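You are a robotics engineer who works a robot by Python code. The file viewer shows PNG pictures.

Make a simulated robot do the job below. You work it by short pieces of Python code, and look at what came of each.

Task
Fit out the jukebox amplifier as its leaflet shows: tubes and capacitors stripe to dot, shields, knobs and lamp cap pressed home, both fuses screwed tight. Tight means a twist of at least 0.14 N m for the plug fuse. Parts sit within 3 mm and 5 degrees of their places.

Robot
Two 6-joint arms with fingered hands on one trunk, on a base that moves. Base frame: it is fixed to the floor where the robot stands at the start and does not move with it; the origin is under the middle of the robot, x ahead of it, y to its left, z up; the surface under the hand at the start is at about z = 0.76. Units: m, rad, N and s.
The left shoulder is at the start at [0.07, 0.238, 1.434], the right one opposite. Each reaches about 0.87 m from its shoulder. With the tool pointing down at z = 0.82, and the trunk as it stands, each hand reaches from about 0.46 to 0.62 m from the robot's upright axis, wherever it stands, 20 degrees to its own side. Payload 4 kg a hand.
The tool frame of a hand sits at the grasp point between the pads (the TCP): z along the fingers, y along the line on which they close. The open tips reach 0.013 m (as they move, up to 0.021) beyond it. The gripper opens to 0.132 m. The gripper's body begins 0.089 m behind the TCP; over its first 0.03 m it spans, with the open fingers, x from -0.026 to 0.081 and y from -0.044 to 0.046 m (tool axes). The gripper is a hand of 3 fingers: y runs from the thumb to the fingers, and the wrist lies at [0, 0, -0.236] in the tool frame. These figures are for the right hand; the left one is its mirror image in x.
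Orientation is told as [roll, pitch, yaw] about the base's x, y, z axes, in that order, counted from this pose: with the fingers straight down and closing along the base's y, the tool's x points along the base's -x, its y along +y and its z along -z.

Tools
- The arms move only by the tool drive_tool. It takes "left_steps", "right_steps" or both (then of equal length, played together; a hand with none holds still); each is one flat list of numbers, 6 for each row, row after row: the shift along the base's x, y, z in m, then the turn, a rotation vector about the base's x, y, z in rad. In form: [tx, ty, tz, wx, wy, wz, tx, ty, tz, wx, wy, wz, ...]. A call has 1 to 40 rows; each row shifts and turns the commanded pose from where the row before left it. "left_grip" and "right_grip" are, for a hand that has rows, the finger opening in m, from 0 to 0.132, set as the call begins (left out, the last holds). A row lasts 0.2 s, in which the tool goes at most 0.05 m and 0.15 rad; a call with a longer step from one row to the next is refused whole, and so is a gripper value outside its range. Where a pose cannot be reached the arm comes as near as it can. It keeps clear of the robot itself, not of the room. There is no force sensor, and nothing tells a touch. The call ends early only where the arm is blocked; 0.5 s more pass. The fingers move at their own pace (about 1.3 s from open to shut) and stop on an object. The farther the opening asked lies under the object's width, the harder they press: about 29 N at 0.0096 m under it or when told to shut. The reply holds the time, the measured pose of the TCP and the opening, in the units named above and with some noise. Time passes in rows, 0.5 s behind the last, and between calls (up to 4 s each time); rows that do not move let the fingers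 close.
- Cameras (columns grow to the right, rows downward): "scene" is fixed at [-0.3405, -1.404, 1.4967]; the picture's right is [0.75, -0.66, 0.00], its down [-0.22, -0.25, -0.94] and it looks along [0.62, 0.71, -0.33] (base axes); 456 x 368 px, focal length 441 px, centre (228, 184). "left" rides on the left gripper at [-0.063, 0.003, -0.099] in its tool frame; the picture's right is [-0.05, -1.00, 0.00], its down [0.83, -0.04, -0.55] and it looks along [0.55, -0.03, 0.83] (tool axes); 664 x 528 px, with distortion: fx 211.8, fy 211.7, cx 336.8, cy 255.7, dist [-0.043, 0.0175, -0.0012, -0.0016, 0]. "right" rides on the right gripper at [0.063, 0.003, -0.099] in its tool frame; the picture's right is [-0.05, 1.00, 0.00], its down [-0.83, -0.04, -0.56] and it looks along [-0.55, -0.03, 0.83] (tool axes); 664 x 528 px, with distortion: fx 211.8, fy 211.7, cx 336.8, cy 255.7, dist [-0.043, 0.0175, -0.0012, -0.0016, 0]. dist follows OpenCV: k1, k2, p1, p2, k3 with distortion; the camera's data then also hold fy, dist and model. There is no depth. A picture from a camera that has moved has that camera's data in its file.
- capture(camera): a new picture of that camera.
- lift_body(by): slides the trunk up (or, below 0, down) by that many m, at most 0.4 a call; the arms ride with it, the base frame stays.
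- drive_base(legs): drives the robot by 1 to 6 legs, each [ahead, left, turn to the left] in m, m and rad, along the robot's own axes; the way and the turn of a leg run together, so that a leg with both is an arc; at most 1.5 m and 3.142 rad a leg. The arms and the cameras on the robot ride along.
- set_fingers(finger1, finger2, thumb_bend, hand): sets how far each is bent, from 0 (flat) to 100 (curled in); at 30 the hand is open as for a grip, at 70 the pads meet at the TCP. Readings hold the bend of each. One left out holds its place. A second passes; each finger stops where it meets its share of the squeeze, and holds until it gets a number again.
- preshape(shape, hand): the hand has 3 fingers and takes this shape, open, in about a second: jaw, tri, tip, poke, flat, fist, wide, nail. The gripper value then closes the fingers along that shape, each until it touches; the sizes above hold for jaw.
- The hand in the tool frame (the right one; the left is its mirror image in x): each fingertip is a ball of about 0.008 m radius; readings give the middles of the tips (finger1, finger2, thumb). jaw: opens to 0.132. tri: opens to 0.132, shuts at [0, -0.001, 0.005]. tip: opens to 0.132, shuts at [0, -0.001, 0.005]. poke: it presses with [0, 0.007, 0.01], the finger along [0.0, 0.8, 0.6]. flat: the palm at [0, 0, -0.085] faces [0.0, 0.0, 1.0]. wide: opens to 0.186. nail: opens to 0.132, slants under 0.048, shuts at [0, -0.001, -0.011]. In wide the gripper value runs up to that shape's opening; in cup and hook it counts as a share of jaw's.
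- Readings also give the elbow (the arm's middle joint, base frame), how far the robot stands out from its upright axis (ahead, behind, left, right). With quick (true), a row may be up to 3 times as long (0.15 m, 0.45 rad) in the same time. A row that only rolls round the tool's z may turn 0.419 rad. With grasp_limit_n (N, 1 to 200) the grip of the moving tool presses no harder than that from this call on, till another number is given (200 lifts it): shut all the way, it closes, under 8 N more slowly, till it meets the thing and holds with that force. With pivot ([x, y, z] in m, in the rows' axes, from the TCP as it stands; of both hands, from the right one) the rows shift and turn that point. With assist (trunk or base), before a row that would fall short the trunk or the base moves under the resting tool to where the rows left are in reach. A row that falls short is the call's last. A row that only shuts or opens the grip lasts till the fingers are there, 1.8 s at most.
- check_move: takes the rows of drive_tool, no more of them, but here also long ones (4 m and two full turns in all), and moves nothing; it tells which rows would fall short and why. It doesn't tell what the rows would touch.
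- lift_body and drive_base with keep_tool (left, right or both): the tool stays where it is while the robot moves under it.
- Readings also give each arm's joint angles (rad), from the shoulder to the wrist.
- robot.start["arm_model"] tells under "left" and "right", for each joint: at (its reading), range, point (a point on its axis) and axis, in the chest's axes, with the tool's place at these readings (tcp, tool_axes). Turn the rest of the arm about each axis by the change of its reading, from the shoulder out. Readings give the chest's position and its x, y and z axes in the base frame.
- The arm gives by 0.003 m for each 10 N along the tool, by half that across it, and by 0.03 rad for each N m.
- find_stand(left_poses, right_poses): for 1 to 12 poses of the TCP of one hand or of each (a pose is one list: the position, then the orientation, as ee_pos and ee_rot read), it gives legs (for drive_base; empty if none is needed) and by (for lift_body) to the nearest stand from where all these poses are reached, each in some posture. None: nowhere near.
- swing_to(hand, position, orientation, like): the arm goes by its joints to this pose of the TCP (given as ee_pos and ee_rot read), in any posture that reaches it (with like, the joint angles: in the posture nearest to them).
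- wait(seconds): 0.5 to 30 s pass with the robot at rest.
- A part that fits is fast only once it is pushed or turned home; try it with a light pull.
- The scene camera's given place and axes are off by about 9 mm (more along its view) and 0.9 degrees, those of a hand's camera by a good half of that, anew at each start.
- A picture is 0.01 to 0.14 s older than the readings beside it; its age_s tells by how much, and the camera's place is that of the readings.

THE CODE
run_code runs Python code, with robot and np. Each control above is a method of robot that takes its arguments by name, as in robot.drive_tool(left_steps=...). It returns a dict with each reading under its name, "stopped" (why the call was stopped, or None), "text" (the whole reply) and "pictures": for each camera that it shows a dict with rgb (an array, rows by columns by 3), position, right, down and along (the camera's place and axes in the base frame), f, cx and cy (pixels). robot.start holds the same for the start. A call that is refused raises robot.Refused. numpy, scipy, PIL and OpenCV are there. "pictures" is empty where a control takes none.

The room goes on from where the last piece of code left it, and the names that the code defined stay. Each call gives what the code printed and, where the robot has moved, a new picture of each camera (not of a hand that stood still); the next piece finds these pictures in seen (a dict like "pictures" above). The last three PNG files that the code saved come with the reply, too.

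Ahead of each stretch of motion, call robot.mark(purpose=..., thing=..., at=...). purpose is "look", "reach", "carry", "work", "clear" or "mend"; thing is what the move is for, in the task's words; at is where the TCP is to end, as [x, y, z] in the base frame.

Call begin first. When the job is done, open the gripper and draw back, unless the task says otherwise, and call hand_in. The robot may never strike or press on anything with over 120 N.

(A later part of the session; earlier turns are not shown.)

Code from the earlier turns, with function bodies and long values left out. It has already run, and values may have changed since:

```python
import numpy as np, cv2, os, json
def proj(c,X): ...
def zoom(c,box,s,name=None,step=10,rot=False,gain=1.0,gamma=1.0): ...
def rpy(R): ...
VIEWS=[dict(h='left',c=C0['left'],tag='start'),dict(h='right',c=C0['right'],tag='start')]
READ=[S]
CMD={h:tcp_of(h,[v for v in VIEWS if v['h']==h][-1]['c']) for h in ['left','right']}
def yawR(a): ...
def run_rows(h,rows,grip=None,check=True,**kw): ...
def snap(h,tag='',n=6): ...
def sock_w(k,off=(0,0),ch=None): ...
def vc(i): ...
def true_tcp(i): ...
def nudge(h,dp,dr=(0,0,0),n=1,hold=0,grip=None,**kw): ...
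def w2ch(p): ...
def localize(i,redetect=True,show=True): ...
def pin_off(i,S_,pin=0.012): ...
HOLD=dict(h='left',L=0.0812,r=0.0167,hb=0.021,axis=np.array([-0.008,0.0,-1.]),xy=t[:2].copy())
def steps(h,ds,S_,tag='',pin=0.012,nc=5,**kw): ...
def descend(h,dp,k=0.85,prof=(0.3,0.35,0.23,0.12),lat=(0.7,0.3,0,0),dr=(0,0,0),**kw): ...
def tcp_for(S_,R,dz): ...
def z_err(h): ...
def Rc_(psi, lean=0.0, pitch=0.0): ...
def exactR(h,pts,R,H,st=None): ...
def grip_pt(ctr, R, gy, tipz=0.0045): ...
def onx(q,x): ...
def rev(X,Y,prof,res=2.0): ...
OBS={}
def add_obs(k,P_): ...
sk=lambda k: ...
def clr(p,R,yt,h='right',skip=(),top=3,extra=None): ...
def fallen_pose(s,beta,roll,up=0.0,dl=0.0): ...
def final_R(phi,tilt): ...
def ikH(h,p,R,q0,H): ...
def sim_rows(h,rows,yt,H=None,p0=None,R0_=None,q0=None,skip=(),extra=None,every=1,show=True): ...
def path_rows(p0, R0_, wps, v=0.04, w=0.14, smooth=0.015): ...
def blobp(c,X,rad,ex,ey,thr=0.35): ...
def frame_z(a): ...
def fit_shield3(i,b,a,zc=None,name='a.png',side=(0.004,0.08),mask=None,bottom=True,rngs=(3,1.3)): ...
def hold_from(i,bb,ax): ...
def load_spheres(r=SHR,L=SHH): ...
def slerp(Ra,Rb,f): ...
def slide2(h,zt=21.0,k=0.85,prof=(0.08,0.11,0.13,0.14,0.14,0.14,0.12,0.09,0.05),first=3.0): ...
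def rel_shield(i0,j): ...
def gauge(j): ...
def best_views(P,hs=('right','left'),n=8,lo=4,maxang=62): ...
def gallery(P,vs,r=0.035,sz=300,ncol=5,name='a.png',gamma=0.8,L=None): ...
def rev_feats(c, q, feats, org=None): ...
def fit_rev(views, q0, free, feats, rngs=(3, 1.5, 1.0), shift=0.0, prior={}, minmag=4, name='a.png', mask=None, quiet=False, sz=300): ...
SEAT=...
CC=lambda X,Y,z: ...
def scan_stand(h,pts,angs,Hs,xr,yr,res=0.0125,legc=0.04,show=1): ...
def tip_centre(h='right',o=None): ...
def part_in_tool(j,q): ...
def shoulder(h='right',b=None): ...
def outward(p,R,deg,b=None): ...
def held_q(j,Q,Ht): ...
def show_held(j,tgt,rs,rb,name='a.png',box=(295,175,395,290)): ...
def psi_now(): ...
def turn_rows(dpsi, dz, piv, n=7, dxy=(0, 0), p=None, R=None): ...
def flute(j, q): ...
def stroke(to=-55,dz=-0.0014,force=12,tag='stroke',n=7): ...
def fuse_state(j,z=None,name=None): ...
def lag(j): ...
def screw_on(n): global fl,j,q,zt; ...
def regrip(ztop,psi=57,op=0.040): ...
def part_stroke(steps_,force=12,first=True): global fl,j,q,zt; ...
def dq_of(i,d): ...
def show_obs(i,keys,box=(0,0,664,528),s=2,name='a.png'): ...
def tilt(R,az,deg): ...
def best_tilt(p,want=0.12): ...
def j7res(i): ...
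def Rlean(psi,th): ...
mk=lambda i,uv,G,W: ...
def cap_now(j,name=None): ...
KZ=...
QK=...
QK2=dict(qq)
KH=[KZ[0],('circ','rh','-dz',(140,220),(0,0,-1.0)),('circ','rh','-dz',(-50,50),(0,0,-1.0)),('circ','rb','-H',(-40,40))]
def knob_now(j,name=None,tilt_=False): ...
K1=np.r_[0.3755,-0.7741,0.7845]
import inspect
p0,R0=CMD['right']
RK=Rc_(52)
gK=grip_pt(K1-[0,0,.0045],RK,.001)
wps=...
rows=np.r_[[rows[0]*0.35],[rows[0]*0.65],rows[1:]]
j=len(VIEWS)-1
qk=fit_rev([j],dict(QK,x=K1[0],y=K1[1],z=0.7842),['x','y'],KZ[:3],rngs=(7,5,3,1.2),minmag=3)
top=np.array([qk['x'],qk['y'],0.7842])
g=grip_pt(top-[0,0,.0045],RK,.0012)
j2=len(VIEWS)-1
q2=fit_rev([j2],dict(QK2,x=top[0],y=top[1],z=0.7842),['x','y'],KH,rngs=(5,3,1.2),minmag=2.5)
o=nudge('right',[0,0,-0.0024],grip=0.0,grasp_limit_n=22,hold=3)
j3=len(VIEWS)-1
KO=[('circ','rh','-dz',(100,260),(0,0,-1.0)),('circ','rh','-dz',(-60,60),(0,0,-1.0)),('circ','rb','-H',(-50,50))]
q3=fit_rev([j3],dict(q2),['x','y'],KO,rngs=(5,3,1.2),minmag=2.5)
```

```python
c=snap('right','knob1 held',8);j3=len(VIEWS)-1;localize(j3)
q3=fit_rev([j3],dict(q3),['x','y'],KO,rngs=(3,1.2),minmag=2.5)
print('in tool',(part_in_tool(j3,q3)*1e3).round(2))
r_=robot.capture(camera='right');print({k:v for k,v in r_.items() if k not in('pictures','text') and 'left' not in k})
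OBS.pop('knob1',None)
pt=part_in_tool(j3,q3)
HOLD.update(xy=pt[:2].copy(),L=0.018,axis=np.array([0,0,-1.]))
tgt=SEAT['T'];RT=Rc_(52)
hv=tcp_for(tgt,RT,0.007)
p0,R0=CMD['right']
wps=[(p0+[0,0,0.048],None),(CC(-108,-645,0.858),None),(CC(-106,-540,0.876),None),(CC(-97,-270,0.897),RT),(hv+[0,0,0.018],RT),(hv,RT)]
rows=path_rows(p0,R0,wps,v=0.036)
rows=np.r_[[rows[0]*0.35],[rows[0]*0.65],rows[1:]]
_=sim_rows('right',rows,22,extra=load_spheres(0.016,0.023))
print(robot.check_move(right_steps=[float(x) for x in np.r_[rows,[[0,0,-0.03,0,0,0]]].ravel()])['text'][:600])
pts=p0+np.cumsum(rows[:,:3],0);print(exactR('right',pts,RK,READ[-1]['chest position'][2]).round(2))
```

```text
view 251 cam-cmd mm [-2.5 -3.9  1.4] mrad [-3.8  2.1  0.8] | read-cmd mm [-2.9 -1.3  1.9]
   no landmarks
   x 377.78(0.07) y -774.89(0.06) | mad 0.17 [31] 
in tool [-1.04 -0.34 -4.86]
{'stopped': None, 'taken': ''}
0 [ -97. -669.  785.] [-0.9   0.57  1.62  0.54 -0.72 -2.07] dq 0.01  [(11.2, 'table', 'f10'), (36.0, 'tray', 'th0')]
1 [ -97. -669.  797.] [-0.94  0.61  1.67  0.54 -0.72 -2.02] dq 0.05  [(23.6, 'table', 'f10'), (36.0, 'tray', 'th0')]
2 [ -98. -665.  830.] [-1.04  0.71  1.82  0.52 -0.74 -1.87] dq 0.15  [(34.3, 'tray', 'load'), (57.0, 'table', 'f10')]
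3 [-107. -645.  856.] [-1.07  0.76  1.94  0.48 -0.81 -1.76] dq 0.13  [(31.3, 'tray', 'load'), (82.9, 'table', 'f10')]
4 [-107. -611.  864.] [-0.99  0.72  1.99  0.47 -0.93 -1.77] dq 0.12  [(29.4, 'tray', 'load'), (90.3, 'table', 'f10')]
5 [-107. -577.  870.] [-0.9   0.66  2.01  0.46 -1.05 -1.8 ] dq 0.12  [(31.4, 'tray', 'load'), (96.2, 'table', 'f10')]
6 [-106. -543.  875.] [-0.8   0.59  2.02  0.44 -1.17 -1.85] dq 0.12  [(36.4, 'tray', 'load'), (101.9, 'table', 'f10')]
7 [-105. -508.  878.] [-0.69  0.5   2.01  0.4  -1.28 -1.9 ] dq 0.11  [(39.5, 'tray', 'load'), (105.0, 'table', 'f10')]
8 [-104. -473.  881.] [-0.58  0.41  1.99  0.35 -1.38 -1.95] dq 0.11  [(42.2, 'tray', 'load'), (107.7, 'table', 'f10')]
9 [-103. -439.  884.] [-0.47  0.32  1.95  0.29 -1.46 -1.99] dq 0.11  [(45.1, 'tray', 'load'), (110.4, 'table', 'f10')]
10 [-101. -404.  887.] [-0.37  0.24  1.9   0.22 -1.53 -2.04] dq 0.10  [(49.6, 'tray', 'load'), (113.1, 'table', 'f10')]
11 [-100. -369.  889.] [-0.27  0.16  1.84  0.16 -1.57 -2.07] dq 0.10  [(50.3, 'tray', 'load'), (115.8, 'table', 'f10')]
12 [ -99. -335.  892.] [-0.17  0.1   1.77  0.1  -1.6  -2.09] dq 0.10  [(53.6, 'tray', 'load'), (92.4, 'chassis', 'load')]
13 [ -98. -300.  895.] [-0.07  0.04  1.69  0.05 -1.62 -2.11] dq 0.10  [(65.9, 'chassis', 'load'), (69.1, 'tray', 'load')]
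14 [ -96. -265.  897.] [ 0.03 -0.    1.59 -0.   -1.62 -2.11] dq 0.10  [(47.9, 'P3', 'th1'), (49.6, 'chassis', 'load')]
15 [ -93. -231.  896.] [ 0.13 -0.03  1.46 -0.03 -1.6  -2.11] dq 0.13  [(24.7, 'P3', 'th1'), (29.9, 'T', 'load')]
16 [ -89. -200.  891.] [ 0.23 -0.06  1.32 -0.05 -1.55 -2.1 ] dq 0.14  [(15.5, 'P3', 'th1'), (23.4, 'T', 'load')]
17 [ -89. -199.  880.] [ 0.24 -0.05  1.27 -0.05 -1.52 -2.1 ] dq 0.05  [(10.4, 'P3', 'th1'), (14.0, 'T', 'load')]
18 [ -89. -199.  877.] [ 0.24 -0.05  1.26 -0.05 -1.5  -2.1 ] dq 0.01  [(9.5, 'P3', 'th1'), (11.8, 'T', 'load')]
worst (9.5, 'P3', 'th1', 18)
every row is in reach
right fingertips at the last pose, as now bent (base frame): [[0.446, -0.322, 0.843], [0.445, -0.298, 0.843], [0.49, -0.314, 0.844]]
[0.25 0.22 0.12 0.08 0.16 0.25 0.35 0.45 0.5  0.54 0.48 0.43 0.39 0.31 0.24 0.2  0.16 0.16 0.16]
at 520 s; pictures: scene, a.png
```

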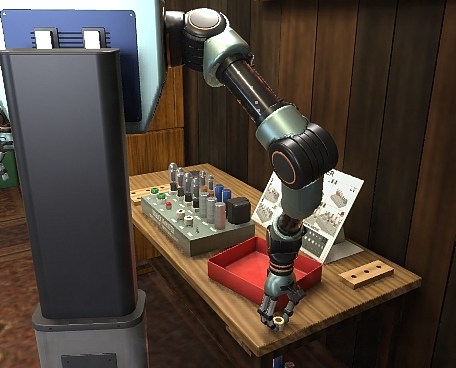

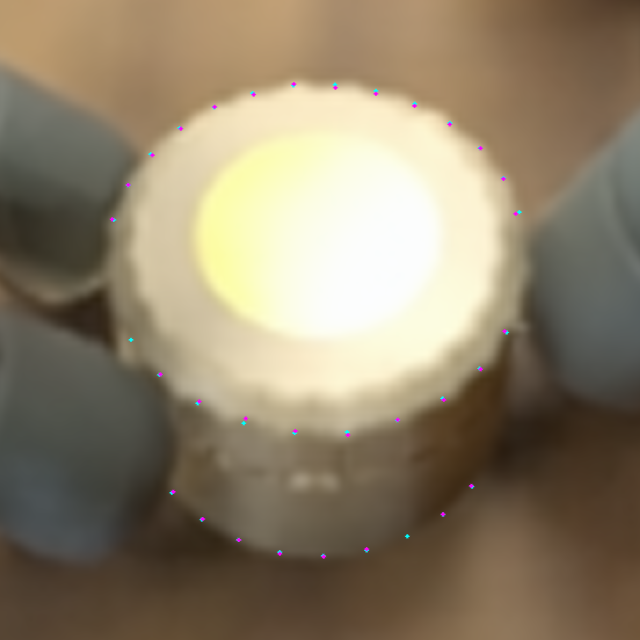

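```python
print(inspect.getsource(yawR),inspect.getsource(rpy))
R0=np.diag([-1.,1,-1])
print(rpy(CMD['right'][1]),READ[-1]['right_ee_rot'])
import re
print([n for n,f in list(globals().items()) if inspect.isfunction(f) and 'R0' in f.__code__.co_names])
for psi in range(20,100,8):
    R_=Rc_(psi);pp=tcp_for(tgt,R_,-0.0145)
    print(psi,clr(pp,R_,31,'right',('T','chassis'),3),clr(pp+[0,0,0.03],R_,31,'right',('T','chassis'),2))
```

```text
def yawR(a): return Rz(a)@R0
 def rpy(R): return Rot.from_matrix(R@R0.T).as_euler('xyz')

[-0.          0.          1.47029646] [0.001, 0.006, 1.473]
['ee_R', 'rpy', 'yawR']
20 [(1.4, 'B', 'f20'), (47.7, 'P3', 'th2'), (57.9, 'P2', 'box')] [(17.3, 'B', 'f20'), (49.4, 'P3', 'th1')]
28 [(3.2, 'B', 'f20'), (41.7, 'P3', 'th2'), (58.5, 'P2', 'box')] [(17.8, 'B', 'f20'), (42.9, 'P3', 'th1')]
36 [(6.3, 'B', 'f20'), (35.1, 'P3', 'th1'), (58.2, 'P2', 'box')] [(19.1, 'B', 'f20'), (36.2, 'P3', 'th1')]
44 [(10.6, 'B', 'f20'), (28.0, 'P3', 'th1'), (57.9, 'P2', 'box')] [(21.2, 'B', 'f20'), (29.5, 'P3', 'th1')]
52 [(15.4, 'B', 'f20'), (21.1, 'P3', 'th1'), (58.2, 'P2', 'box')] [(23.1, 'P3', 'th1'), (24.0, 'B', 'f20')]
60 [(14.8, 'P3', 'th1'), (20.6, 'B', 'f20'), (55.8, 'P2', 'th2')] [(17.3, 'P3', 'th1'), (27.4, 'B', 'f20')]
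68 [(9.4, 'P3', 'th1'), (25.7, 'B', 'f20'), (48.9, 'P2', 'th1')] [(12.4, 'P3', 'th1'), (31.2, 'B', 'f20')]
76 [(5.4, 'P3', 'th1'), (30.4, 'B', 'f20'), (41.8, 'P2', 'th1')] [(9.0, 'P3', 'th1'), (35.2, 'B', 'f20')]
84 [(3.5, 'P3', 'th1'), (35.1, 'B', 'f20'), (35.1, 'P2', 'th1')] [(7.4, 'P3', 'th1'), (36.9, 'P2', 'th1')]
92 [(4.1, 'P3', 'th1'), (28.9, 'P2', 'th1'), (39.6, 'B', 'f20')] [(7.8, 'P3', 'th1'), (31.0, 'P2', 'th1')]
at 520 s; pictures: none, as the robot has not moved
```

```python
RT=Rc_(55);hv=tcp_for(tgt,RT,0.007)
pa,Ra=CMD['right']
wps=[(pa+[0,0,0.048],None),(CC(-108,-645,0.858),None),(CC(-106,-540,0.876),Rc_(82)),(CC(-97,-270,0.897),RT),(hv+[0,0,0.018],RT),(hv,RT)]
rows=path_rows(pa,Ra,wps,v=0.036)
rows=np.r_[[rows[0]*0.35],[rows[0]*0.65],rows[1:]]
_=sim_rows('right',rows,22,extra=load_spheres(0.016,0.023),every=2)
t=robot.check_move(right_steps=[float(x) for x in np.r_[rows,[[0,0,-0.03,0,0,0]]].ravel()])['text'];print(t[:200])
assert 'every row is in reach' in t
robot.mark(purpose='carry',thing='knob',at=[float(x) for x in tcp_for(tgt,RT,-0.012)])
o=run_rows('right',rows)
c=snap('right','knob1 over T',10);j=len(VIEWS)-1;localize(j)
e,b=pin_off(j,tgt,0);q=knob_now(j,'a.png');print('z_err',z_err('right'))
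```

```text
0 [ -97. -669.  785.] [-0.9   0.57  1.62  0.54 -0.72 -2.07] dq 0.01  [(11.2, 'table', 'f10'), (36.0, 'tray', 'th0')]
2 [ -98. -665.  831.] [-1.04  0.71  1.82  0.52 -0.74 -1.87] dq 0.15  [(34.3, 'tray', 'load'), (57.0, 'table', 'f10')]
4 [-107. -611.  864.] [-0.99  0.72  1.99  0.47 -0.93 -1.7 ] dq 0.12  [(29.4, 'tray', 'load'), (90.3, 'table', 'f10')]
6 [-106. -543.  875.] [-0.8   0.59  2.02  0.44 -1.17 -1.64] dq 0.12  [(36.5, 'tray', 'load'), (101.9, 'table', 'f10')]
8 [-104. -473.  881.] [-0.58  0.41  1.99  0.34 -1.38 -1.62] dq 0.11  [(42.2, 'tray', 'load'), (107.7, 'table', 'f10')]
10 [-101. -404.  887.] [-0.37  0.24  1.9   0.22 -1.53 -1.59] dq 0.10  [(49.8, 'tray', 'load'), (113.1, 'table', 'f10')]
12 [ -99. -335.  892.] [-0.17  0.1   1.77  0.1  -1.6  -1.52] dq 0.10  [(53.6, 'tray', 'load'), (87.0, 'chassis', 'f20')]
14 [ -96. -265.  897.] [ 0.03 -0.    1.59 -0.   -1.62 -1.43] dq 0.10  [(49.6, 'chassis', 'load'), (52.8, 'T', 'f20')]
16 [ -90. -199.  891.] [ 0.23 -0.06  1.32 -0.05 -1.55 -1.41] dq 0.14  [(23.5, 'T', 'load'), (25.9, 'P3', 'th1')]
18 [ -90. -198.  877.] [ 0.24 -0.06  1.26 -0.05 -1.5  -1.41] dq 0.01  [(11.8, 'T', 'load'), (21.3, 'P3', 'th1')]
worst (11.2, 'table', 'f10', 0)
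every row is in reach
right fingertips at the last pose, as now bent (base frame): [[0.443, -0.307, 0.843], [0.458, -0.287, 0.843], [0.482, -0.328, 0.844]]
t=525.4 stopped=None w=0.0242 cmd [ 0.4675 -0.3099  0.8768] [0.     0.     0.7875]
   view 252 cam-cmd mm [-0.6 -0.1  1.3] mrad [2.5 3.4 4.6] | read-cmd mm [-2.  -1.5  1.7]
   loc n=3 rms 0.06 dv [-0.6 -1.6  0.   0.1 -0.2  0.6]
   base over socket 8.4 mm, pins off [-1.29 -1.68] mm, tilt [ 3.2 -2.6] mrad
   knob top [ -1.39  -0.78 883.21] on axis 881.01 in tool [-1.6   0.45 -5.03] tips [-2.1  0.6 21.3]
z_err 0.001383611816743513
at 525 s; pictures: scene, right, a.png
```

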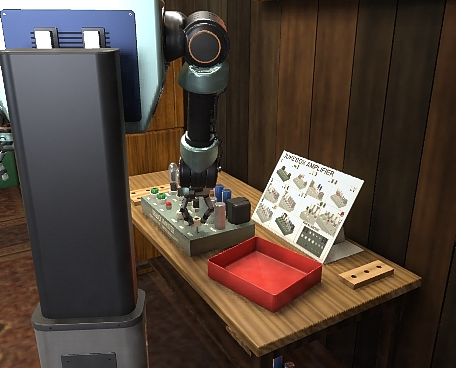

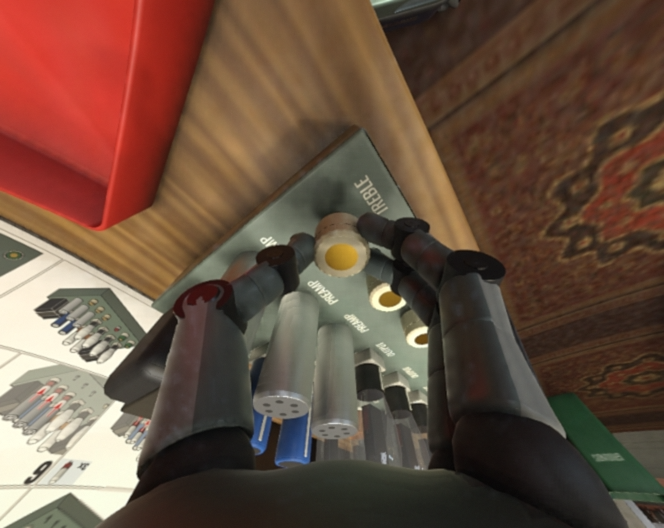

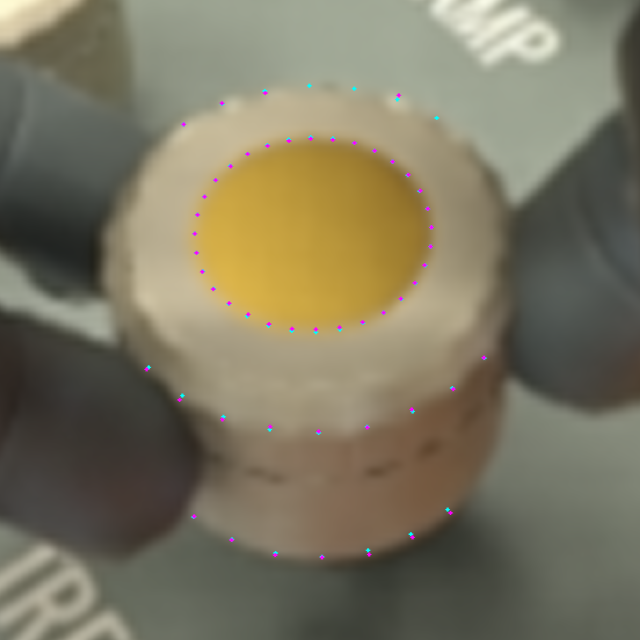

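```python
print(VIEWS[j].get('obs',{}).keys(),VIEWS[j].get('pts',{}).keys())
def knob_chk(j,ks=('B',),name='b.png'):
    for k in ks:
        qv=fit_rev([j],dict(QK2,x=SEAT[k][0],y=SEAT[k][1],z=0.86215),['x','y'],KH[:1],rngs=(3,1.5),name=name if k==ks[0] else None,quiet=True)
        print('   ',k,'seen off',((np.array([qv['x'],qv['y']])-SEAT[k][:2])*1e3).round(2))
knob_chk(j)
q=knob_now(j,None,tilt_=True)
HOLD['xy']=np.array([-0.0016,0.00045]);e,b=pin_off(j,tgt,0)
```

```text
dict_keys([]) dict_keys(['lP1', 'lP2', 'lT'])
    B seen off [ 0.04 -0.2 ]
   x 466.99(0.10) y -310.19(0.09) z 883.32(0.17) tx -0.83(5.96) ty 14.95(4.88) | mad 0.09 [52] 
   knob top [ -1.46  -0.83 883.32] on axis 880.98 in tool [-1.51  0.47 -5.14] tips [-2.1  0.6 21.3]
   base over socket 8.4 mm, pins off [-1.46 -0.72] mm, tilt [ 3.2 -2.6] mrad
at 525 s; pictures: b.png
```

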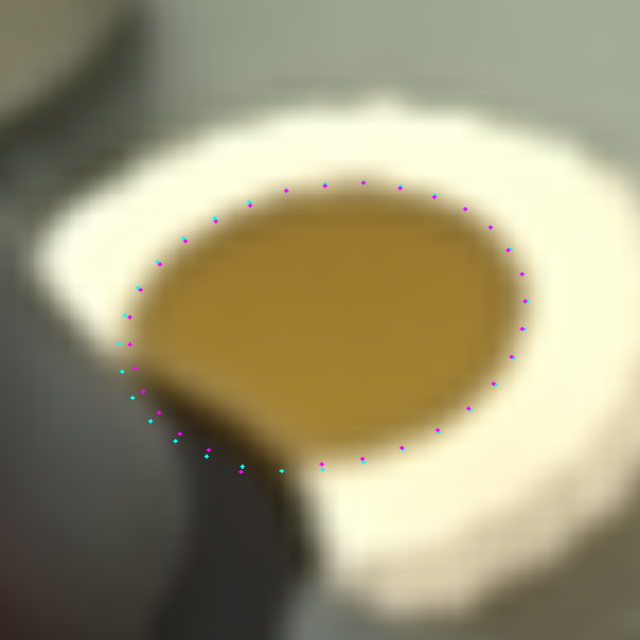

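```python
e,b=steps('right',[[-e[0]*800,-e[1]*950,-3.3],[0,0,-2.6]],tgt,pin=0,nc=10)
j=len(VIEWS)-1;q=knob_now(j,'a.png');print('z_err',z_err('right'));knob_chk(j,name=None)
```

```text
t=526.3 stopped=None w=0.0242 cmd [ 0.4686 -0.3092  0.8709] [0.     0.     0.7875]
   view 253 cam-cmd mm [-0.9 -1.1  2.1] mrad [2.  3.1 5.2] | read-cmd mm [-1.4 -1.4  1.7]
   loc n=3 rms 0.06 dv [-0.6 -0.1 -0.5  0.1  0.2  0.2]
   moved [ 0.89  1.19 -5.63] [-0.5  0.1  0.2] true-cmd [-1.51 -1.22  1.65] [2.1 3.3 5.3]
   base over socket 2.8 mm, pins off [-0.58  0.46] mm, tilt [ 3.3 -2.1] mrad
   knob top [ -0.55   0.4  877.61] on axis 877.71 in tool [-1.55  0.47 -5.06] tips [-2.1  0.6 21.3]
z_err 0.0016522059628079067
    B seen off [ 0.17 -0.09]
at 526 s; pictures: scene, right, a.png
```

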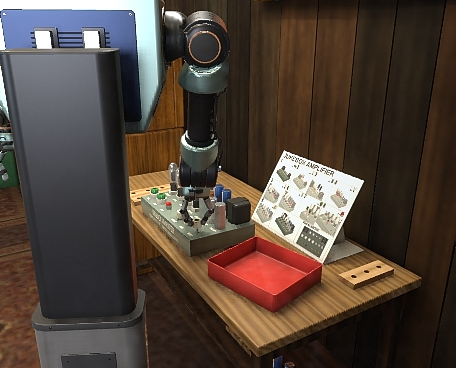

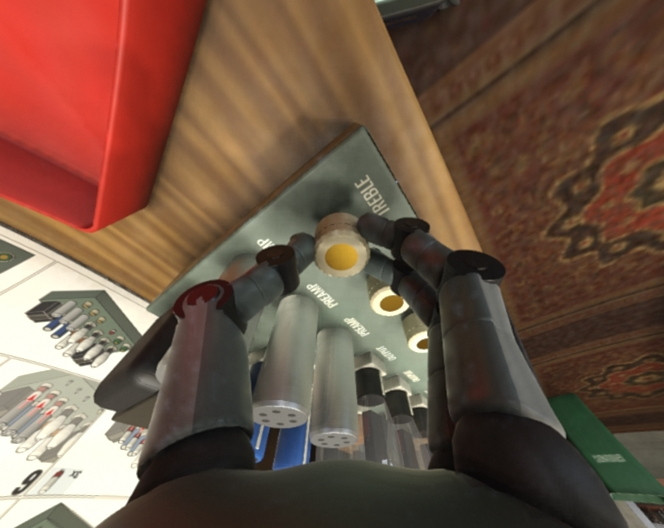

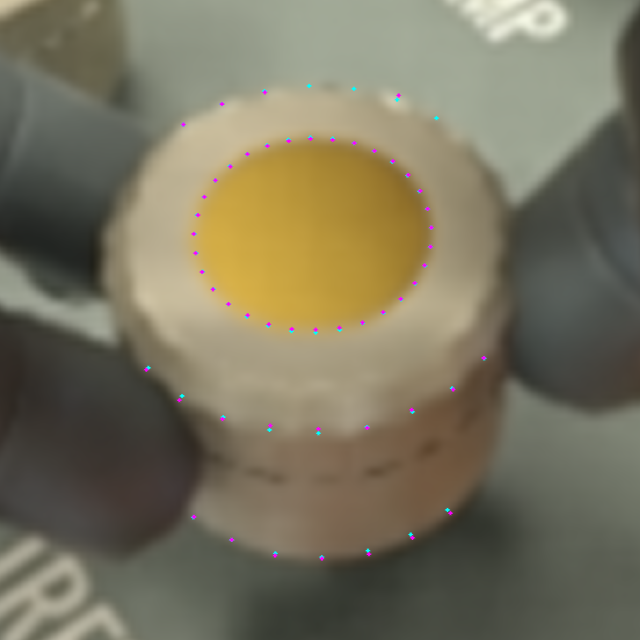

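```python
e,b=steps('right',[[0.7,-0.5,-2.0],[0,0,-2.5],[0,0,-2.5]],tgt,pin=0,nc=10)
j=len(VIEWS)-1;q=knob_now(j,'a.png');print('z_err',z_err('right'));knob_chk(j,name=None)
```

```text
t=527.4 stopped=None w=0.0242 cmd [ 0.4693 -0.3097  0.8639] [0.     0.     0.7875]
   view 254 cam-cmd mm [-1.4 -0.8  3.1] mrad [1.7 4.4 5.6] | read-cmd mm [-1.8 -1.5  2.4]
   loc n=2 rms 0.05 dv [-0.2 -0.5 -0.4 -0.   0.1 -0.2]
   moved [ 0.56 -0.51 -6.  ] [-0.4  1.2  0.1] true-cmd [-1.66 -1.23  2.66] [1.6 4.5 5.4]
   base over socket -3.2 mm, pins off [-0.04 -0.05] mm, tilt [ 4.5 -1.6] mrad
   knob top [  0.02  -0.08 871.58] on axis 871.57 in tool [-1.58  0.48 -5.03] tips [-2.1  0.6 21.3]
z_err 0.0026556350843883747
    B seen off [0.17 0.01]
at 527 s; pictures: scene, right, a.png
```

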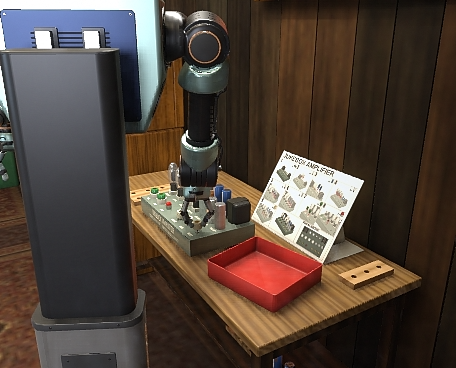

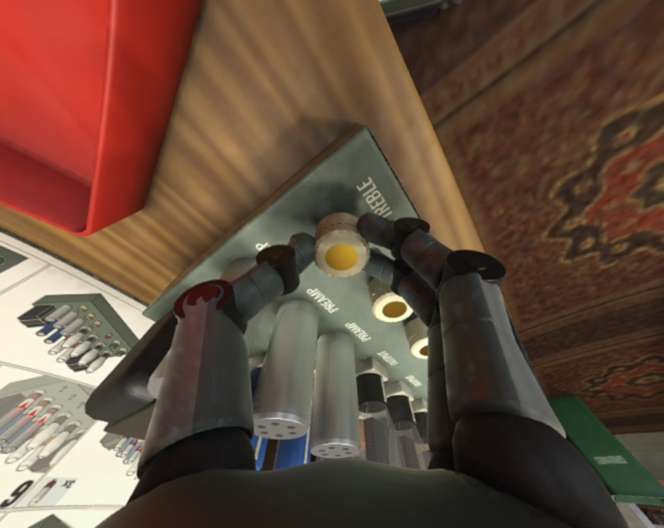

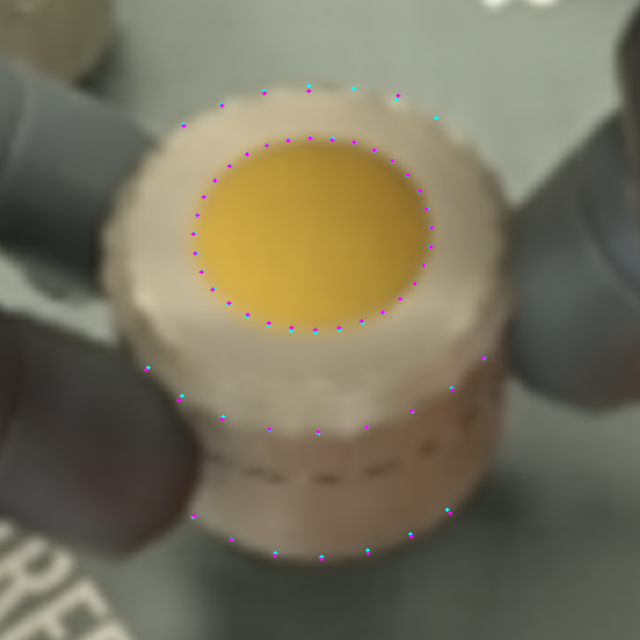

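```python
robot.mark(purpose='work',thing='knob',at=[float(x) for x in CMD['right'][0]-[0,0,0.015]])
e,b=steps('right',[[0,0,-3],[0,0,-3],[0,0,-3],[0,0,-2.5],[0,0,-2.0],[0,0,-1.7]],tgt,pin=0,nc=10)
j=len(VIEWS)-1;q=knob_now(j,'a.png');print('z_err',z_err('right'));knob_chk(j,name=None)
```

```text
t=528.9 stopped=None w=0.0248 cmd [ 0.4693 -0.3097  0.8487] [0.     0.     0.7875]
   view 255 cam-cmd mm [-0.7 -0.7  6.9] mrad [ 6.1 -0.6  3.4] | read-cmd mm [-1.  -1.1  5.8]
   loc n=2 rms 0.07 dv [-0.7 -0.1 -0.2  0.1  0.1  0.2]
   moved [  0.2    0.38 -11.13] [ 4.6 -5.1 -1.9] true-cmd [-1.46 -0.85  6.73] [ 6.3 -0.5  3.5]
   base over socket -14.4 mm, pins off [0.25 0.41] mm, tilt [-0.5 -6.3] mrad
   knob top [  0.01  -0.04 862.14] on axis 862.13 in tool [-1.23  0.4  -6.7 ] tips [-1.6  1.2 21. ]
z_err 0.00672645214192602
    B seen off [ 0.14 -0.09]
at 529 s; pictures: scene, right, a.png
```

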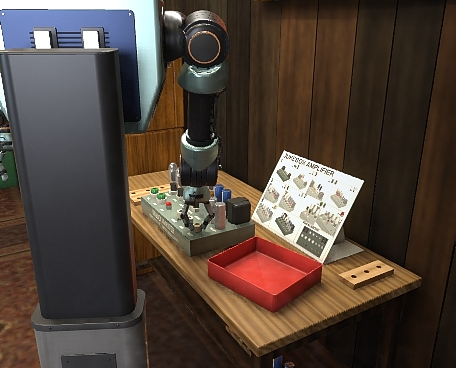

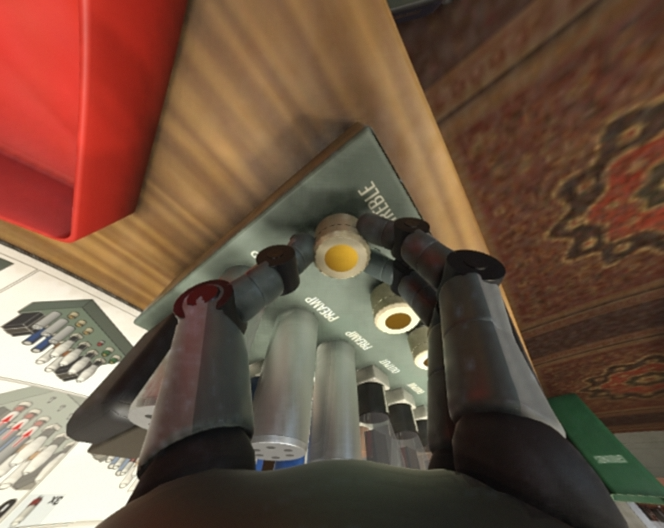

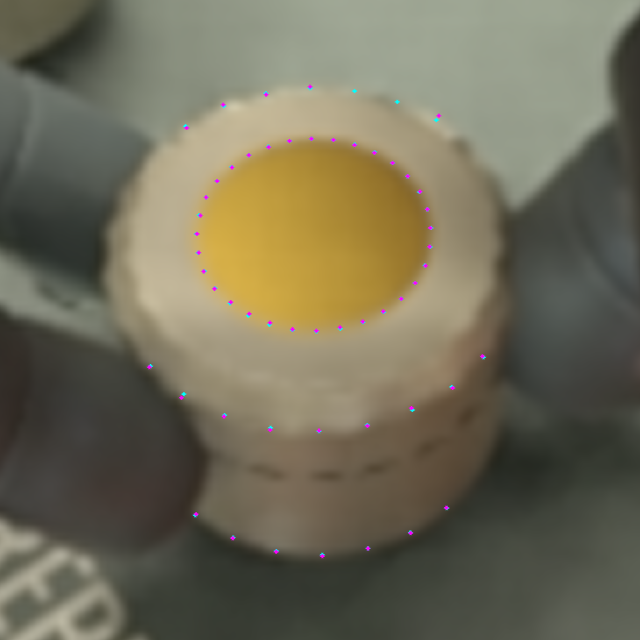

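```python
robot.mark(purpose='clear',thing='knob',at=[float(x) for x in CMD['right'][0]+[0,0,0.006]])
o=nudge('right',[0,0,0.006],grip=0.044,hold=2)
c=snap('right','knob T free',10);j=len(VIEWS)-1;localize(j)
q=knob_now(j,'a.png',tilt_=True);print('z_err',z_err('right'));knob_chk(j,name=None)
wT=w2ch(SEAT['T'])*1e3
add_obs('T',rev(wT[0],wT[1],[(16,839),(16,861),(0,862)]))
print({k:(w2ch(sock_w(k))*1e3).round(0) for k in ['R1','R2','F1','F2','O1','O2','O3','O4','P1','P2','P3']})
```

```text
t=529.9 stopped=None w=0.0431 cmd [ 0.4693 -0.3097  0.8547] [0.     0.     0.7875]
   view 256 cam-cmd mm [-2.9 -1.9  0.6] mrad [2.2 2.6 4.9] | read-cmd mm [-3.1 -1.4  1. ]
   loc n=2 rms 0.05 dv [ 0.   0.1  0.5  0.3 -0.2  0. ]
   x 468.43(0.09) y -309.50(0.09) z 862.21(0.19) tx -4.26(5.66) ty -2.59(5.52) | mad 0.09 [51] 
   knob top [ -0.02  -0.14 862.21] on axis 862.04 in tool [-2.8   0.03 -6.43] tips [-0.7  0.1 30.6]
z_err 0.001075105245680441
    B seen off [ 0.04 -0.26]
{'R1': array([ 81.,  78., 847.]), 'R2': array([ 81.,  15., 847.]), 'F1': array([ 81., -48., 847.]), 'F2': array([  81., -108.,  847.]), 'O1': array([ -4., 183., 847.]), 'O2': array([ -4., 113., 847.]), 'O3': array([ -4.,  43., 847.]), 'O4': array([ -4., -27., 847.]), 'P1': array([ -4., -91., 847.]), 'P2': array([  -4., -148.,  847.]), 'P3': array([  -4., -205.,  847.])}
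at 530 s; pictures: scene, right, a.png
```

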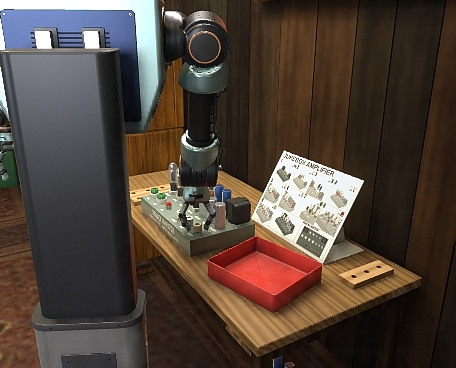

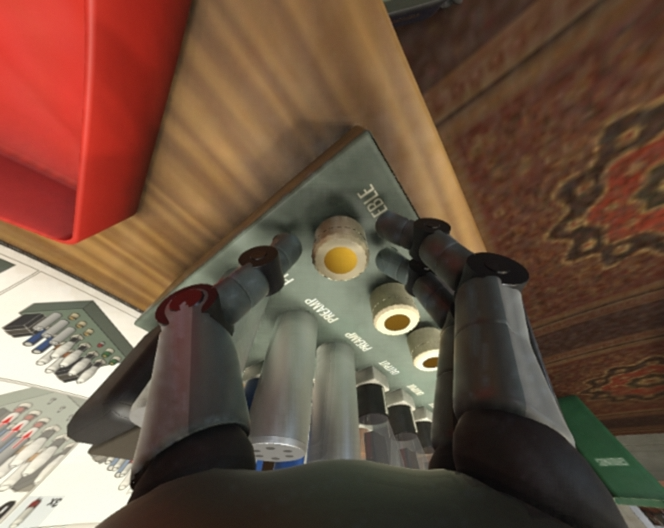

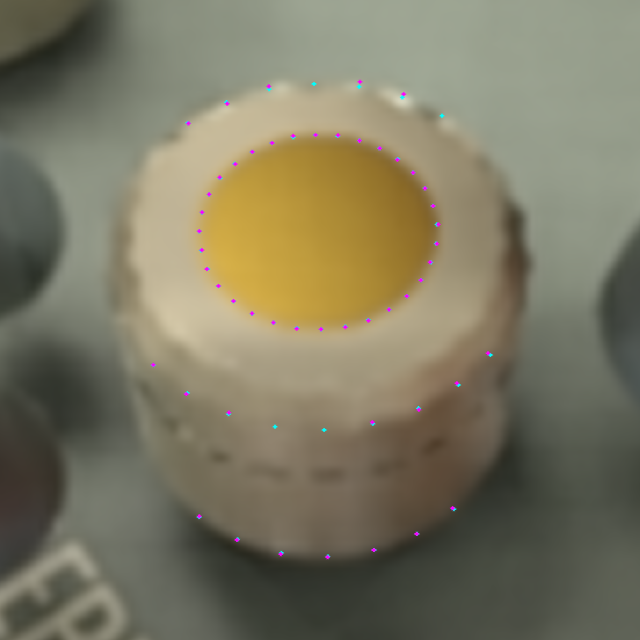

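```python
pa,Ra=CMD['right']
p1=CC(-108,-222,0.935)
rowsA=path_rows(pa,Ra,[(pa+[0,0,0.04],None),(p1,None)],v=0.032)
rowsA=np.r_[[rowsA[0]*0.35],[rowsA[0]*0.65],rowsA[1:]]
pe,Re,qe=sim_rows('right',rowsA,31)
for P2,R2 in [(CC(-130,-235,1.03),Rc_(58)),(CC(-130,-235,1.03),tilt(Rc_(58),60,10)),(CC(-120,-200,1.04),Rc_(50)),(CC(-140,-230,1.02),Rc_(55))]:
    rowsB=path_rows(pe,Re,[(P2,R2)],v=0.032)
    _=sim_rows('right',rowsB,60,p0=pe,R0_=Re,q0=qe,every=10)
    print(robot.check_move(right_steps=[float(x) for x in np.r_[rowsA,rowsB].ravel()])['text'][:300])
```

```text
0 [ -88. -198.  861.] [ 0.25 -0.05  1.2  -0.04 -1.45 -1.41] dq 0.02  [(7.8, 'T', 'th0'), (16.5, 'B', 'f20')]
1 [ -88. -198.  871.] [ 0.25 -0.05  1.24 -0.05 -1.49 -1.41] dq 0.05  [(8.9, 'T', 'th0'), (16.8, 'P3', 'th1')]
2 [ -91. -201.  900.] [ 0.22 -0.05  1.37 -0.05 -1.59 -1.42] dq 0.13  [(26.4, 'P3', 'th1'), (30.1, 'T', 'f20')]
3 [-103. -216.  924.] [ 0.16 -0.07  1.52 -0.07 -1.68 -1.43] dq 0.15  [(48.6, 'P3', 'th0'), (53.3, 'T', 'f20')]
4 [-107. -221.  933.] [ 0.14 -0.08  1.57 -0.08 -1.71 -1.43] dq 0.05  [(56.9, 'P3', 'th0'), (62.3, 'T', 'f20')]
5 [-108. -222.  935.] [ 0.13 -0.08  1.59 -0.08 -1.72 -1.43] dq 0.01  [(59.2, 'P3', 'th0'), (64.8, 'T', 'f20')]
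worst (7.8, 'T', 'th0', 0)
0 [-111. -224.  948.] [ 0.13 -0.09  1.64 -0.09 -1.76 -1.44] dq 0.05  [(55.8, 'P3', 'th0'), (88.6, 'T', 'th0')]
5 [-130. -235. 1030.] [ 0.13 -0.17  1.89 -0.19 -2.01 -1.54] dq 0.01 e 0.0035 [(256.5, 'table', 'f10'), (inf, 'B', 'f10')]
worst (55.8, 'P3', 'th0', 0)
right hand would fall short: row 11 (row 11: the arm would meet the robot's body; short by 0.006 m and 0.0 rad; no clear posture reaches the last pose from here; it does with the base 0.0 m ahead and 0.1 to the left; it does with the tool turned by [0.175, 0.192, 0.0] rad about the base axes; with a
0 [-111. -224.  948.] [ 0.11 -0.1   1.66 -0.1  -1.74 -1.44] dq 0.07  [(55.7, 'P3', 'th0'), (88.5, 'T', 'th0')]
5 [-130. -235. 1030.] [-0.   -0.21  2.03 -0.23 -1.84 -1.58] dq 0.01  [(254.8, 'table', 'f10'), (inf, 'B', 'f10')]
worst (55.7, 'P3', 'th0', 0)
right hand would fall short: row 10, 11, 12 (row 10: the arm would meet the robot's body; short by 0.017 m and 0.035 rad; no clear posture reaches the last pose from here; it does with the base 0.071 m ahead and 0.071 to the left; it does with the tool turned by [-0.017, 0.262, 0.035] rad about the 
0 [-110. -219.  949.] [ 0.14 -0.09  1.62 -0.09 -1.76 -1.42] dq 0.04  [(53.4, 'P3', 'th0'), (88.2, 'T', 'th0')]
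5 [-120. -200. 1040.] [ 0.24 -0.17  1.77 -0.18 -2.01 -1.38] dq 0.00 e 0.0031 [(266.5, 'table', 'f10'), (inf, 'B', 'f10')]
worst (53.4, 'P3', 'th0', 0)
right hand would fall short: row 11, 12 (row 11: the arm would meet the robot's body; short by 0.009 m and 0.0 rad; no clear posture reaches the last pose from here; it does with the base -0.071 m ahead and 0.071 to the left; it does with the tool turned by [0.192, 0.175, 0.0] rad about the base axe
0 [-114. -223.  951.] [ 0.12 -0.1   1.64 -0.1  -1.77 -1.44] dq 0.06  [(58.9, 'P3', 'th0'), (90.2, 'T', 'th0')]
4 [-140. -230. 1020.] [ 0.12 -0.21  1.87 -0.23 -1.98 -1.49] dq 0.01  [(246.5, 'table', 'f10'), (inf, 'B', 'f10')]
worst (58.9, 'P3', 'th0', 0)
right hand would fall short: row 9, 10, 11 (row 9: the arm would meet the robot's body; short by 0.012 m and 0.0 rad; no clear posture reaches the last pose from here; it does with the base 0.0 m ahead and 0.1 to the left; it does with the tool turned by [0.192, 0.192, 0.0] rad about the base axes;
at 530 s; pictures: scene
```

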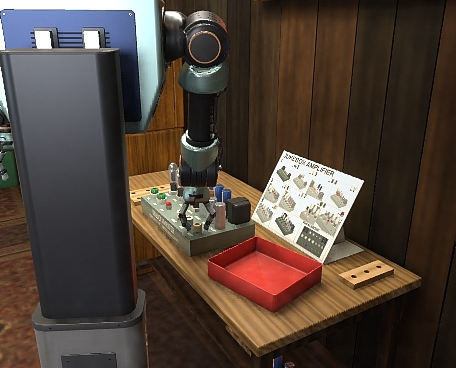

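```python
p1=CC(-98,-225,0.935)
rowsA=path_rows(pa,Ra,[(pa+[0,0,0.04],None),(p1,None)],v=0.032)
rowsA=np.r_[[rowsA[0]*0.35],[rowsA[0]*0.65],rowsA[1:]]
pe,Re,qe=sim_rows('right',rowsA,31,show=False)
c0=vc(j);pt0,Rt0=true_tcp(j)
def cam_at(p,R):
    c=dict(c0);M=R@Rt0.T
    c['position']=p+M@(np.array(c0['position'])-pt0)
    for k in ('right','down','along'): c[k]=M@np.array(c0[k])
    return c
pts={k:sock_w(k)+[0,0,0.08] for k in ['R1','F2','O1','O4','P3']};pts.update({k:SEAT[k] for k in ['U1','PI','T']})
for P2,R2 in [(CC(-95,-275,1.02),Rc_(62)),(CC(-80,-260,1.03),Rc_(62)),(CC(-70,-240,1.04),Rc_(65)),(CC(-70,-260,1.04),tilt(Rc_(68),70,10)),(CC(-60,-260,1.04),tilt(Rc_(70),70,18))]:
    rowsB=path_rows(pe,Re,[(P2,R2)],v=0.032)
    _=sim_rows('right',rowsB,66,p0=pe,R0_=Re,q0=qe,show=False)
    print(robot.check_move(right_steps=[float(x) for x in np.r_[rowsA,rowsB].ravel()])['text'][:90])
    c_=cam_at(P2,R2);print({k:tuple(proj(c_,v).round().astype(int).tolist()) for k,v in pts.items()})
```

```text
worst (7.8, 'T', 'th0', 0)
worst (52.1, 'P3', 'th0', 0)
every row is in reach
right fingertips at the last pose, as now bent (base frame): [[0.417
{'R1': (350, 391), 'F2': (294, 344), 'O1': (408, 401), 'O4': (366, 354), 'P3': (302, 283), 'U1': (435, 355), 'PI': (416, 321), 'T': (362, 227)}
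worst (49.9, 'P3', 'th0', 0)
right hand would fall short: row 11 (row 11: joint 5 at its end (1 is at the shoulder); sh
{'R1': (353, 381), 'F2': (297, 331), 'O1': (412, 391), 'O4': (370, 341), 'P3': (306, 264), 'U1': (438, 346), 'PI': (419, 310), 'T': (366, 211)}
worst (47.3, 'P3', 'th0', 0)
right hand would fall short: row 11 (row 11: joint 5 at its end (1 is at the shoulder); sh
{'R1': (343, 370), 'F2': (289, 314), 'O1': (401, 383), 'O4': (362, 328), 'P3': (301, 242), 'U1': (429, 340), 'PI': (412, 301), 'T': (365, 194)}
worst (48.8, 'P3', 'th0', 0)
every row is in reach
right fingertips at the last pose, as now bent (base frame): [[0.445
{'R1': (337, 340), 'F2': (290, 295), 'O1': (387, 350), 'O4': (357, 307), 'P3': (305, 234), 'U1': (415, 314), 'PI': (403, 281), 'T': (368, 183)}
worst (47.8, 'P3', 'th0', 0)
every row is in reach
right fingertips at the last pose, as now bent (base frame): [[0.455
{'R1': (335, 314), 'F2': (291, 273), 'O1': (383, 324), 'O4': (357, 285), 'P3': (310, 214), 'U1': (411, 290), 'PI': (403, 260), 'T': (375, 160)}
at 530 s; pictures: scene
```

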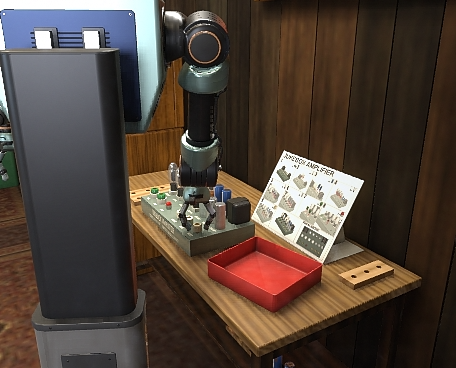

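```python
P2,R2=CC(-80,-268,1.035),tilt(Rc_(68),70,9)
rowsA=path_rows(pa,Ra,[(pa+[0,0,0.04],None),(CC(-96,-228,0.95),None)],v=0.032)
rowsA=np.r_[[rowsA[0]*0.35],[rowsA[0]*0.65],rowsA[1:]]
pe,Re,qe=sim_rows('right',rowsA,31,show=False)
rowsB=path_rows(pe,Re,[(P2,R2)],v=0.022)
_=sim_rows('right',rowsB,70,p0=pe,R0_=Re,q0=qe,show=False)
t=robot.check_move(right_steps=[float(x) for x in np.r_[rowsA,rowsB].ravel()])['text'];print(t[:100]);assert 'every row is in reach' in t
robot.mark(purpose='clear',thing='jukebox amplifier',at=[float(x) for x in P2])
o=run_rows('right',rowsA)
c=snap('right','retreat 1',8);jr1=len(VIEWS)-1
o=run_rows('right',rowsB,grip=0.12)
c=snap('right','final',16);jf=len(VIEWS)-1;localize(jf)
zoom(c,(230,140,490,400),4,'a.png',step=0,rot=True,gamma=0.85)
sc=np.mean([robot.capture(camera='scene')['pictures']['scene']['rgb'].astype(float) for _ in range(16)],0)
_=zoom(sc,(125,140,275,270),7,'b.png',step=0,gamma=0.85)
```

```text
worst (7.8, 'T', 'th0', 0)
worst (56.3, 'P3', 'th0', 0)
every row is in reach
right fingertips at the last pose, as now bent (base frame): [[0.433, -0.376, 
t=531.8 stopped=None w=0.0448 cmd [ 0.4563 -0.3381  0.95  ] [0.     0.     0.7875]
   view 257 cam-cmd mm [-2.4 -2.6  2.4] mrad [1.1 4.7 5.7] | read-cmd mm [-2.9 -2.4  2.3]
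t=533.6 stopped=None w=0.1200 cmd [ 0.4651 -0.3803  1.035 ] [ 0.0055 -0.157   1.014 ]
   view 258 cam-cmd mm [-0.6 -1.5  3.2] mrad [-6.9  2.6 -2.7] | read-cmd mm [-1.  -2.8  3. ]
   loc n=9 rms 0.05 dv [-0.8 -0.7 -0.2 -0.3  0.7  0.9]
at 534 s; pictures: scene, right, a.png, b.png
```

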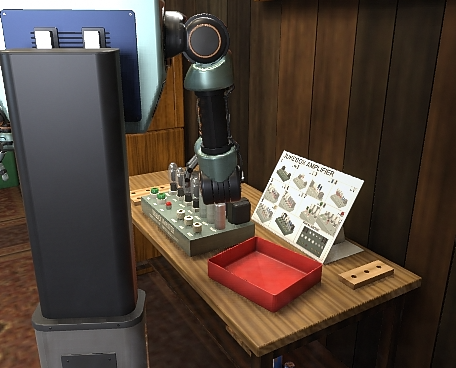

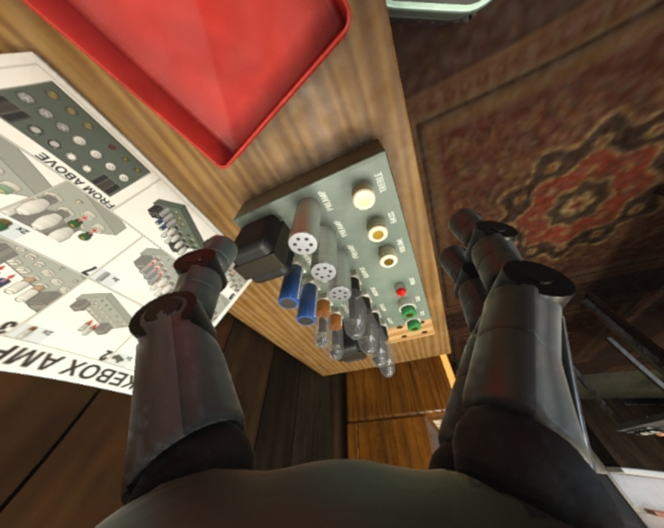

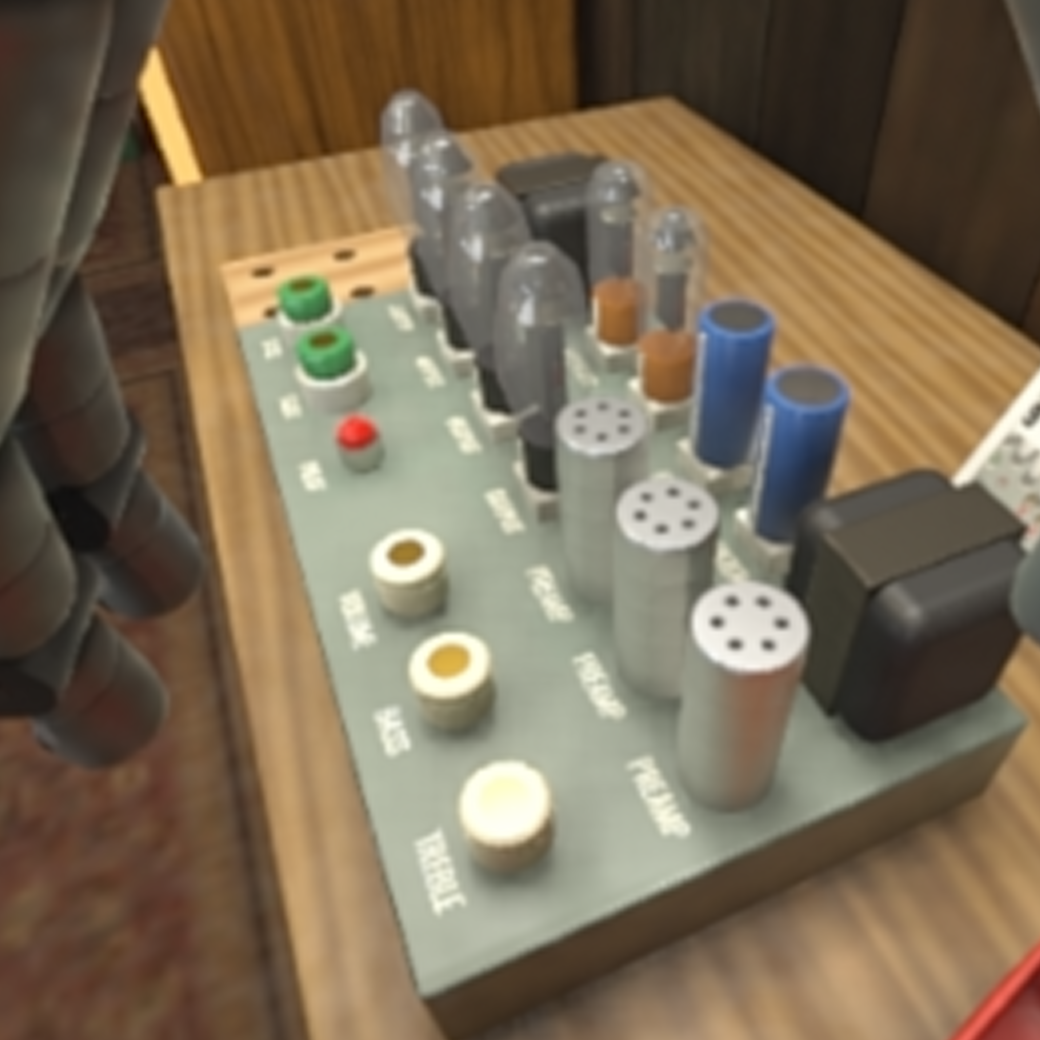

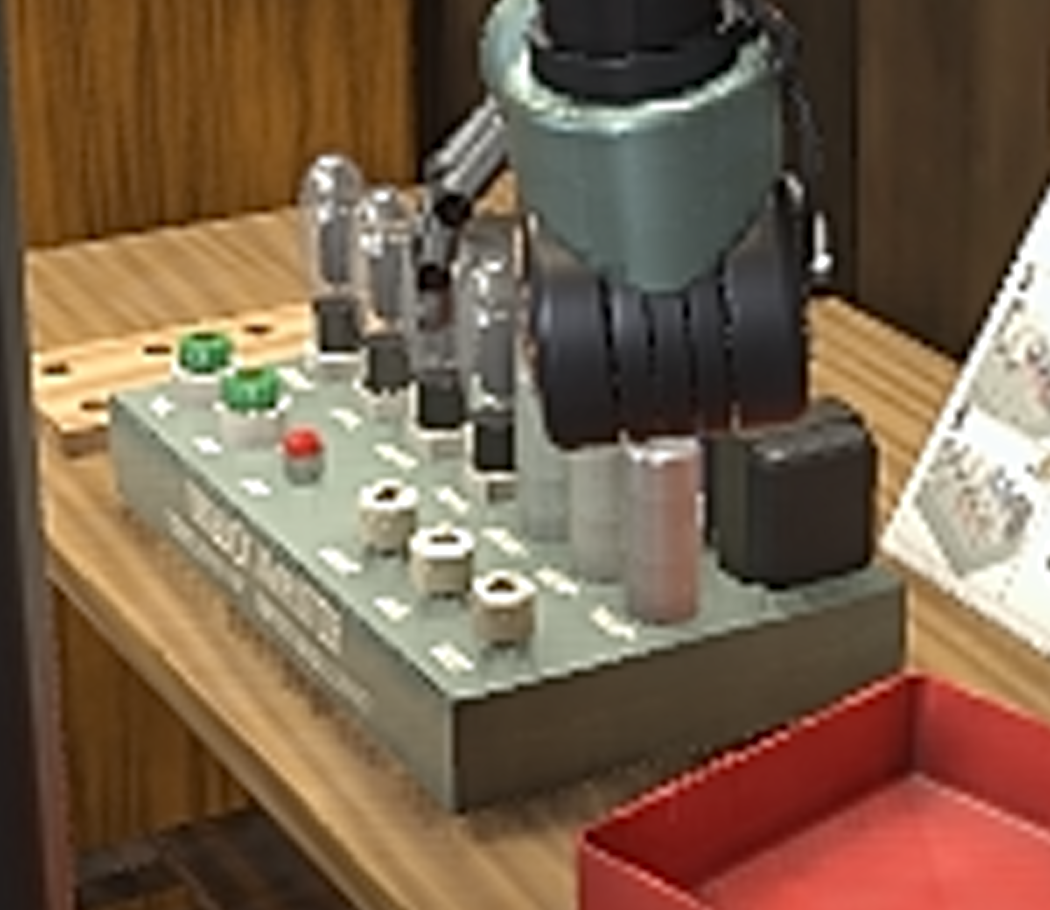

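```python
for r_ in READ[-3:]:
    print(r_['clock'],'elbow',r_['right_elbow'] if 'right_elbow' in r_ else [ (k,v) for k,v in r_.items() if 'elbow' in k],np.round(r_['right_joint angles'],2),r_['chest position'])
print(READ[-1]['text'][:1800])
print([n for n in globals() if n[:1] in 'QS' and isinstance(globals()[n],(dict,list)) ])
```

```text
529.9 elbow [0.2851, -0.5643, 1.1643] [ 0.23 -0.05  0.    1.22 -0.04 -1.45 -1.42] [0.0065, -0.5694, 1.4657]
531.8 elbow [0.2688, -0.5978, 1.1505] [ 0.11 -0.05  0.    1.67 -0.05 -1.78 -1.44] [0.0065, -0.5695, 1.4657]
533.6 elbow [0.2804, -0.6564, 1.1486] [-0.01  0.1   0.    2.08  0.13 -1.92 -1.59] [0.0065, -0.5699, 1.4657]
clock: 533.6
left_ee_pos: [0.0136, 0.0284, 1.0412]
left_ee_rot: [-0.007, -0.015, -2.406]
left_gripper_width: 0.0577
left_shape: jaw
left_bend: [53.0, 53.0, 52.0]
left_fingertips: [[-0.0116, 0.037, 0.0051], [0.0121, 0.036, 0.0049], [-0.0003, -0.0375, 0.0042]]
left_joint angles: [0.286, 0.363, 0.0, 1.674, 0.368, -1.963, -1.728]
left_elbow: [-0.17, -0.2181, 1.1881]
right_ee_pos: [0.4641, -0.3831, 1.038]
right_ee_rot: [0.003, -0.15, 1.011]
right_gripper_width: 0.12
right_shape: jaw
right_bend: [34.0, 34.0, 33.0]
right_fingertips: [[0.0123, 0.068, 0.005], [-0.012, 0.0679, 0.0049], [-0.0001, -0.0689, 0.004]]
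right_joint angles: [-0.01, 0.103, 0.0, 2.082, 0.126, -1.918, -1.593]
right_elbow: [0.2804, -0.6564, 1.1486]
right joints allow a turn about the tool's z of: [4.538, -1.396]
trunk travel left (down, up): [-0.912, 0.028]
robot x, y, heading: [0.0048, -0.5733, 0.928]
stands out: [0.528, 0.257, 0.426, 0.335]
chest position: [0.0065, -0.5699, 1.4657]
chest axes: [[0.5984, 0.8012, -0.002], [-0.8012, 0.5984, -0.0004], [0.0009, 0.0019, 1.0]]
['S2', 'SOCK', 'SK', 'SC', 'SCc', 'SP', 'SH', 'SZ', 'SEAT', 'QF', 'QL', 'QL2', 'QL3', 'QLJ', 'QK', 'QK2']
at 534 s; pictures: none, as the robot has not moved
```

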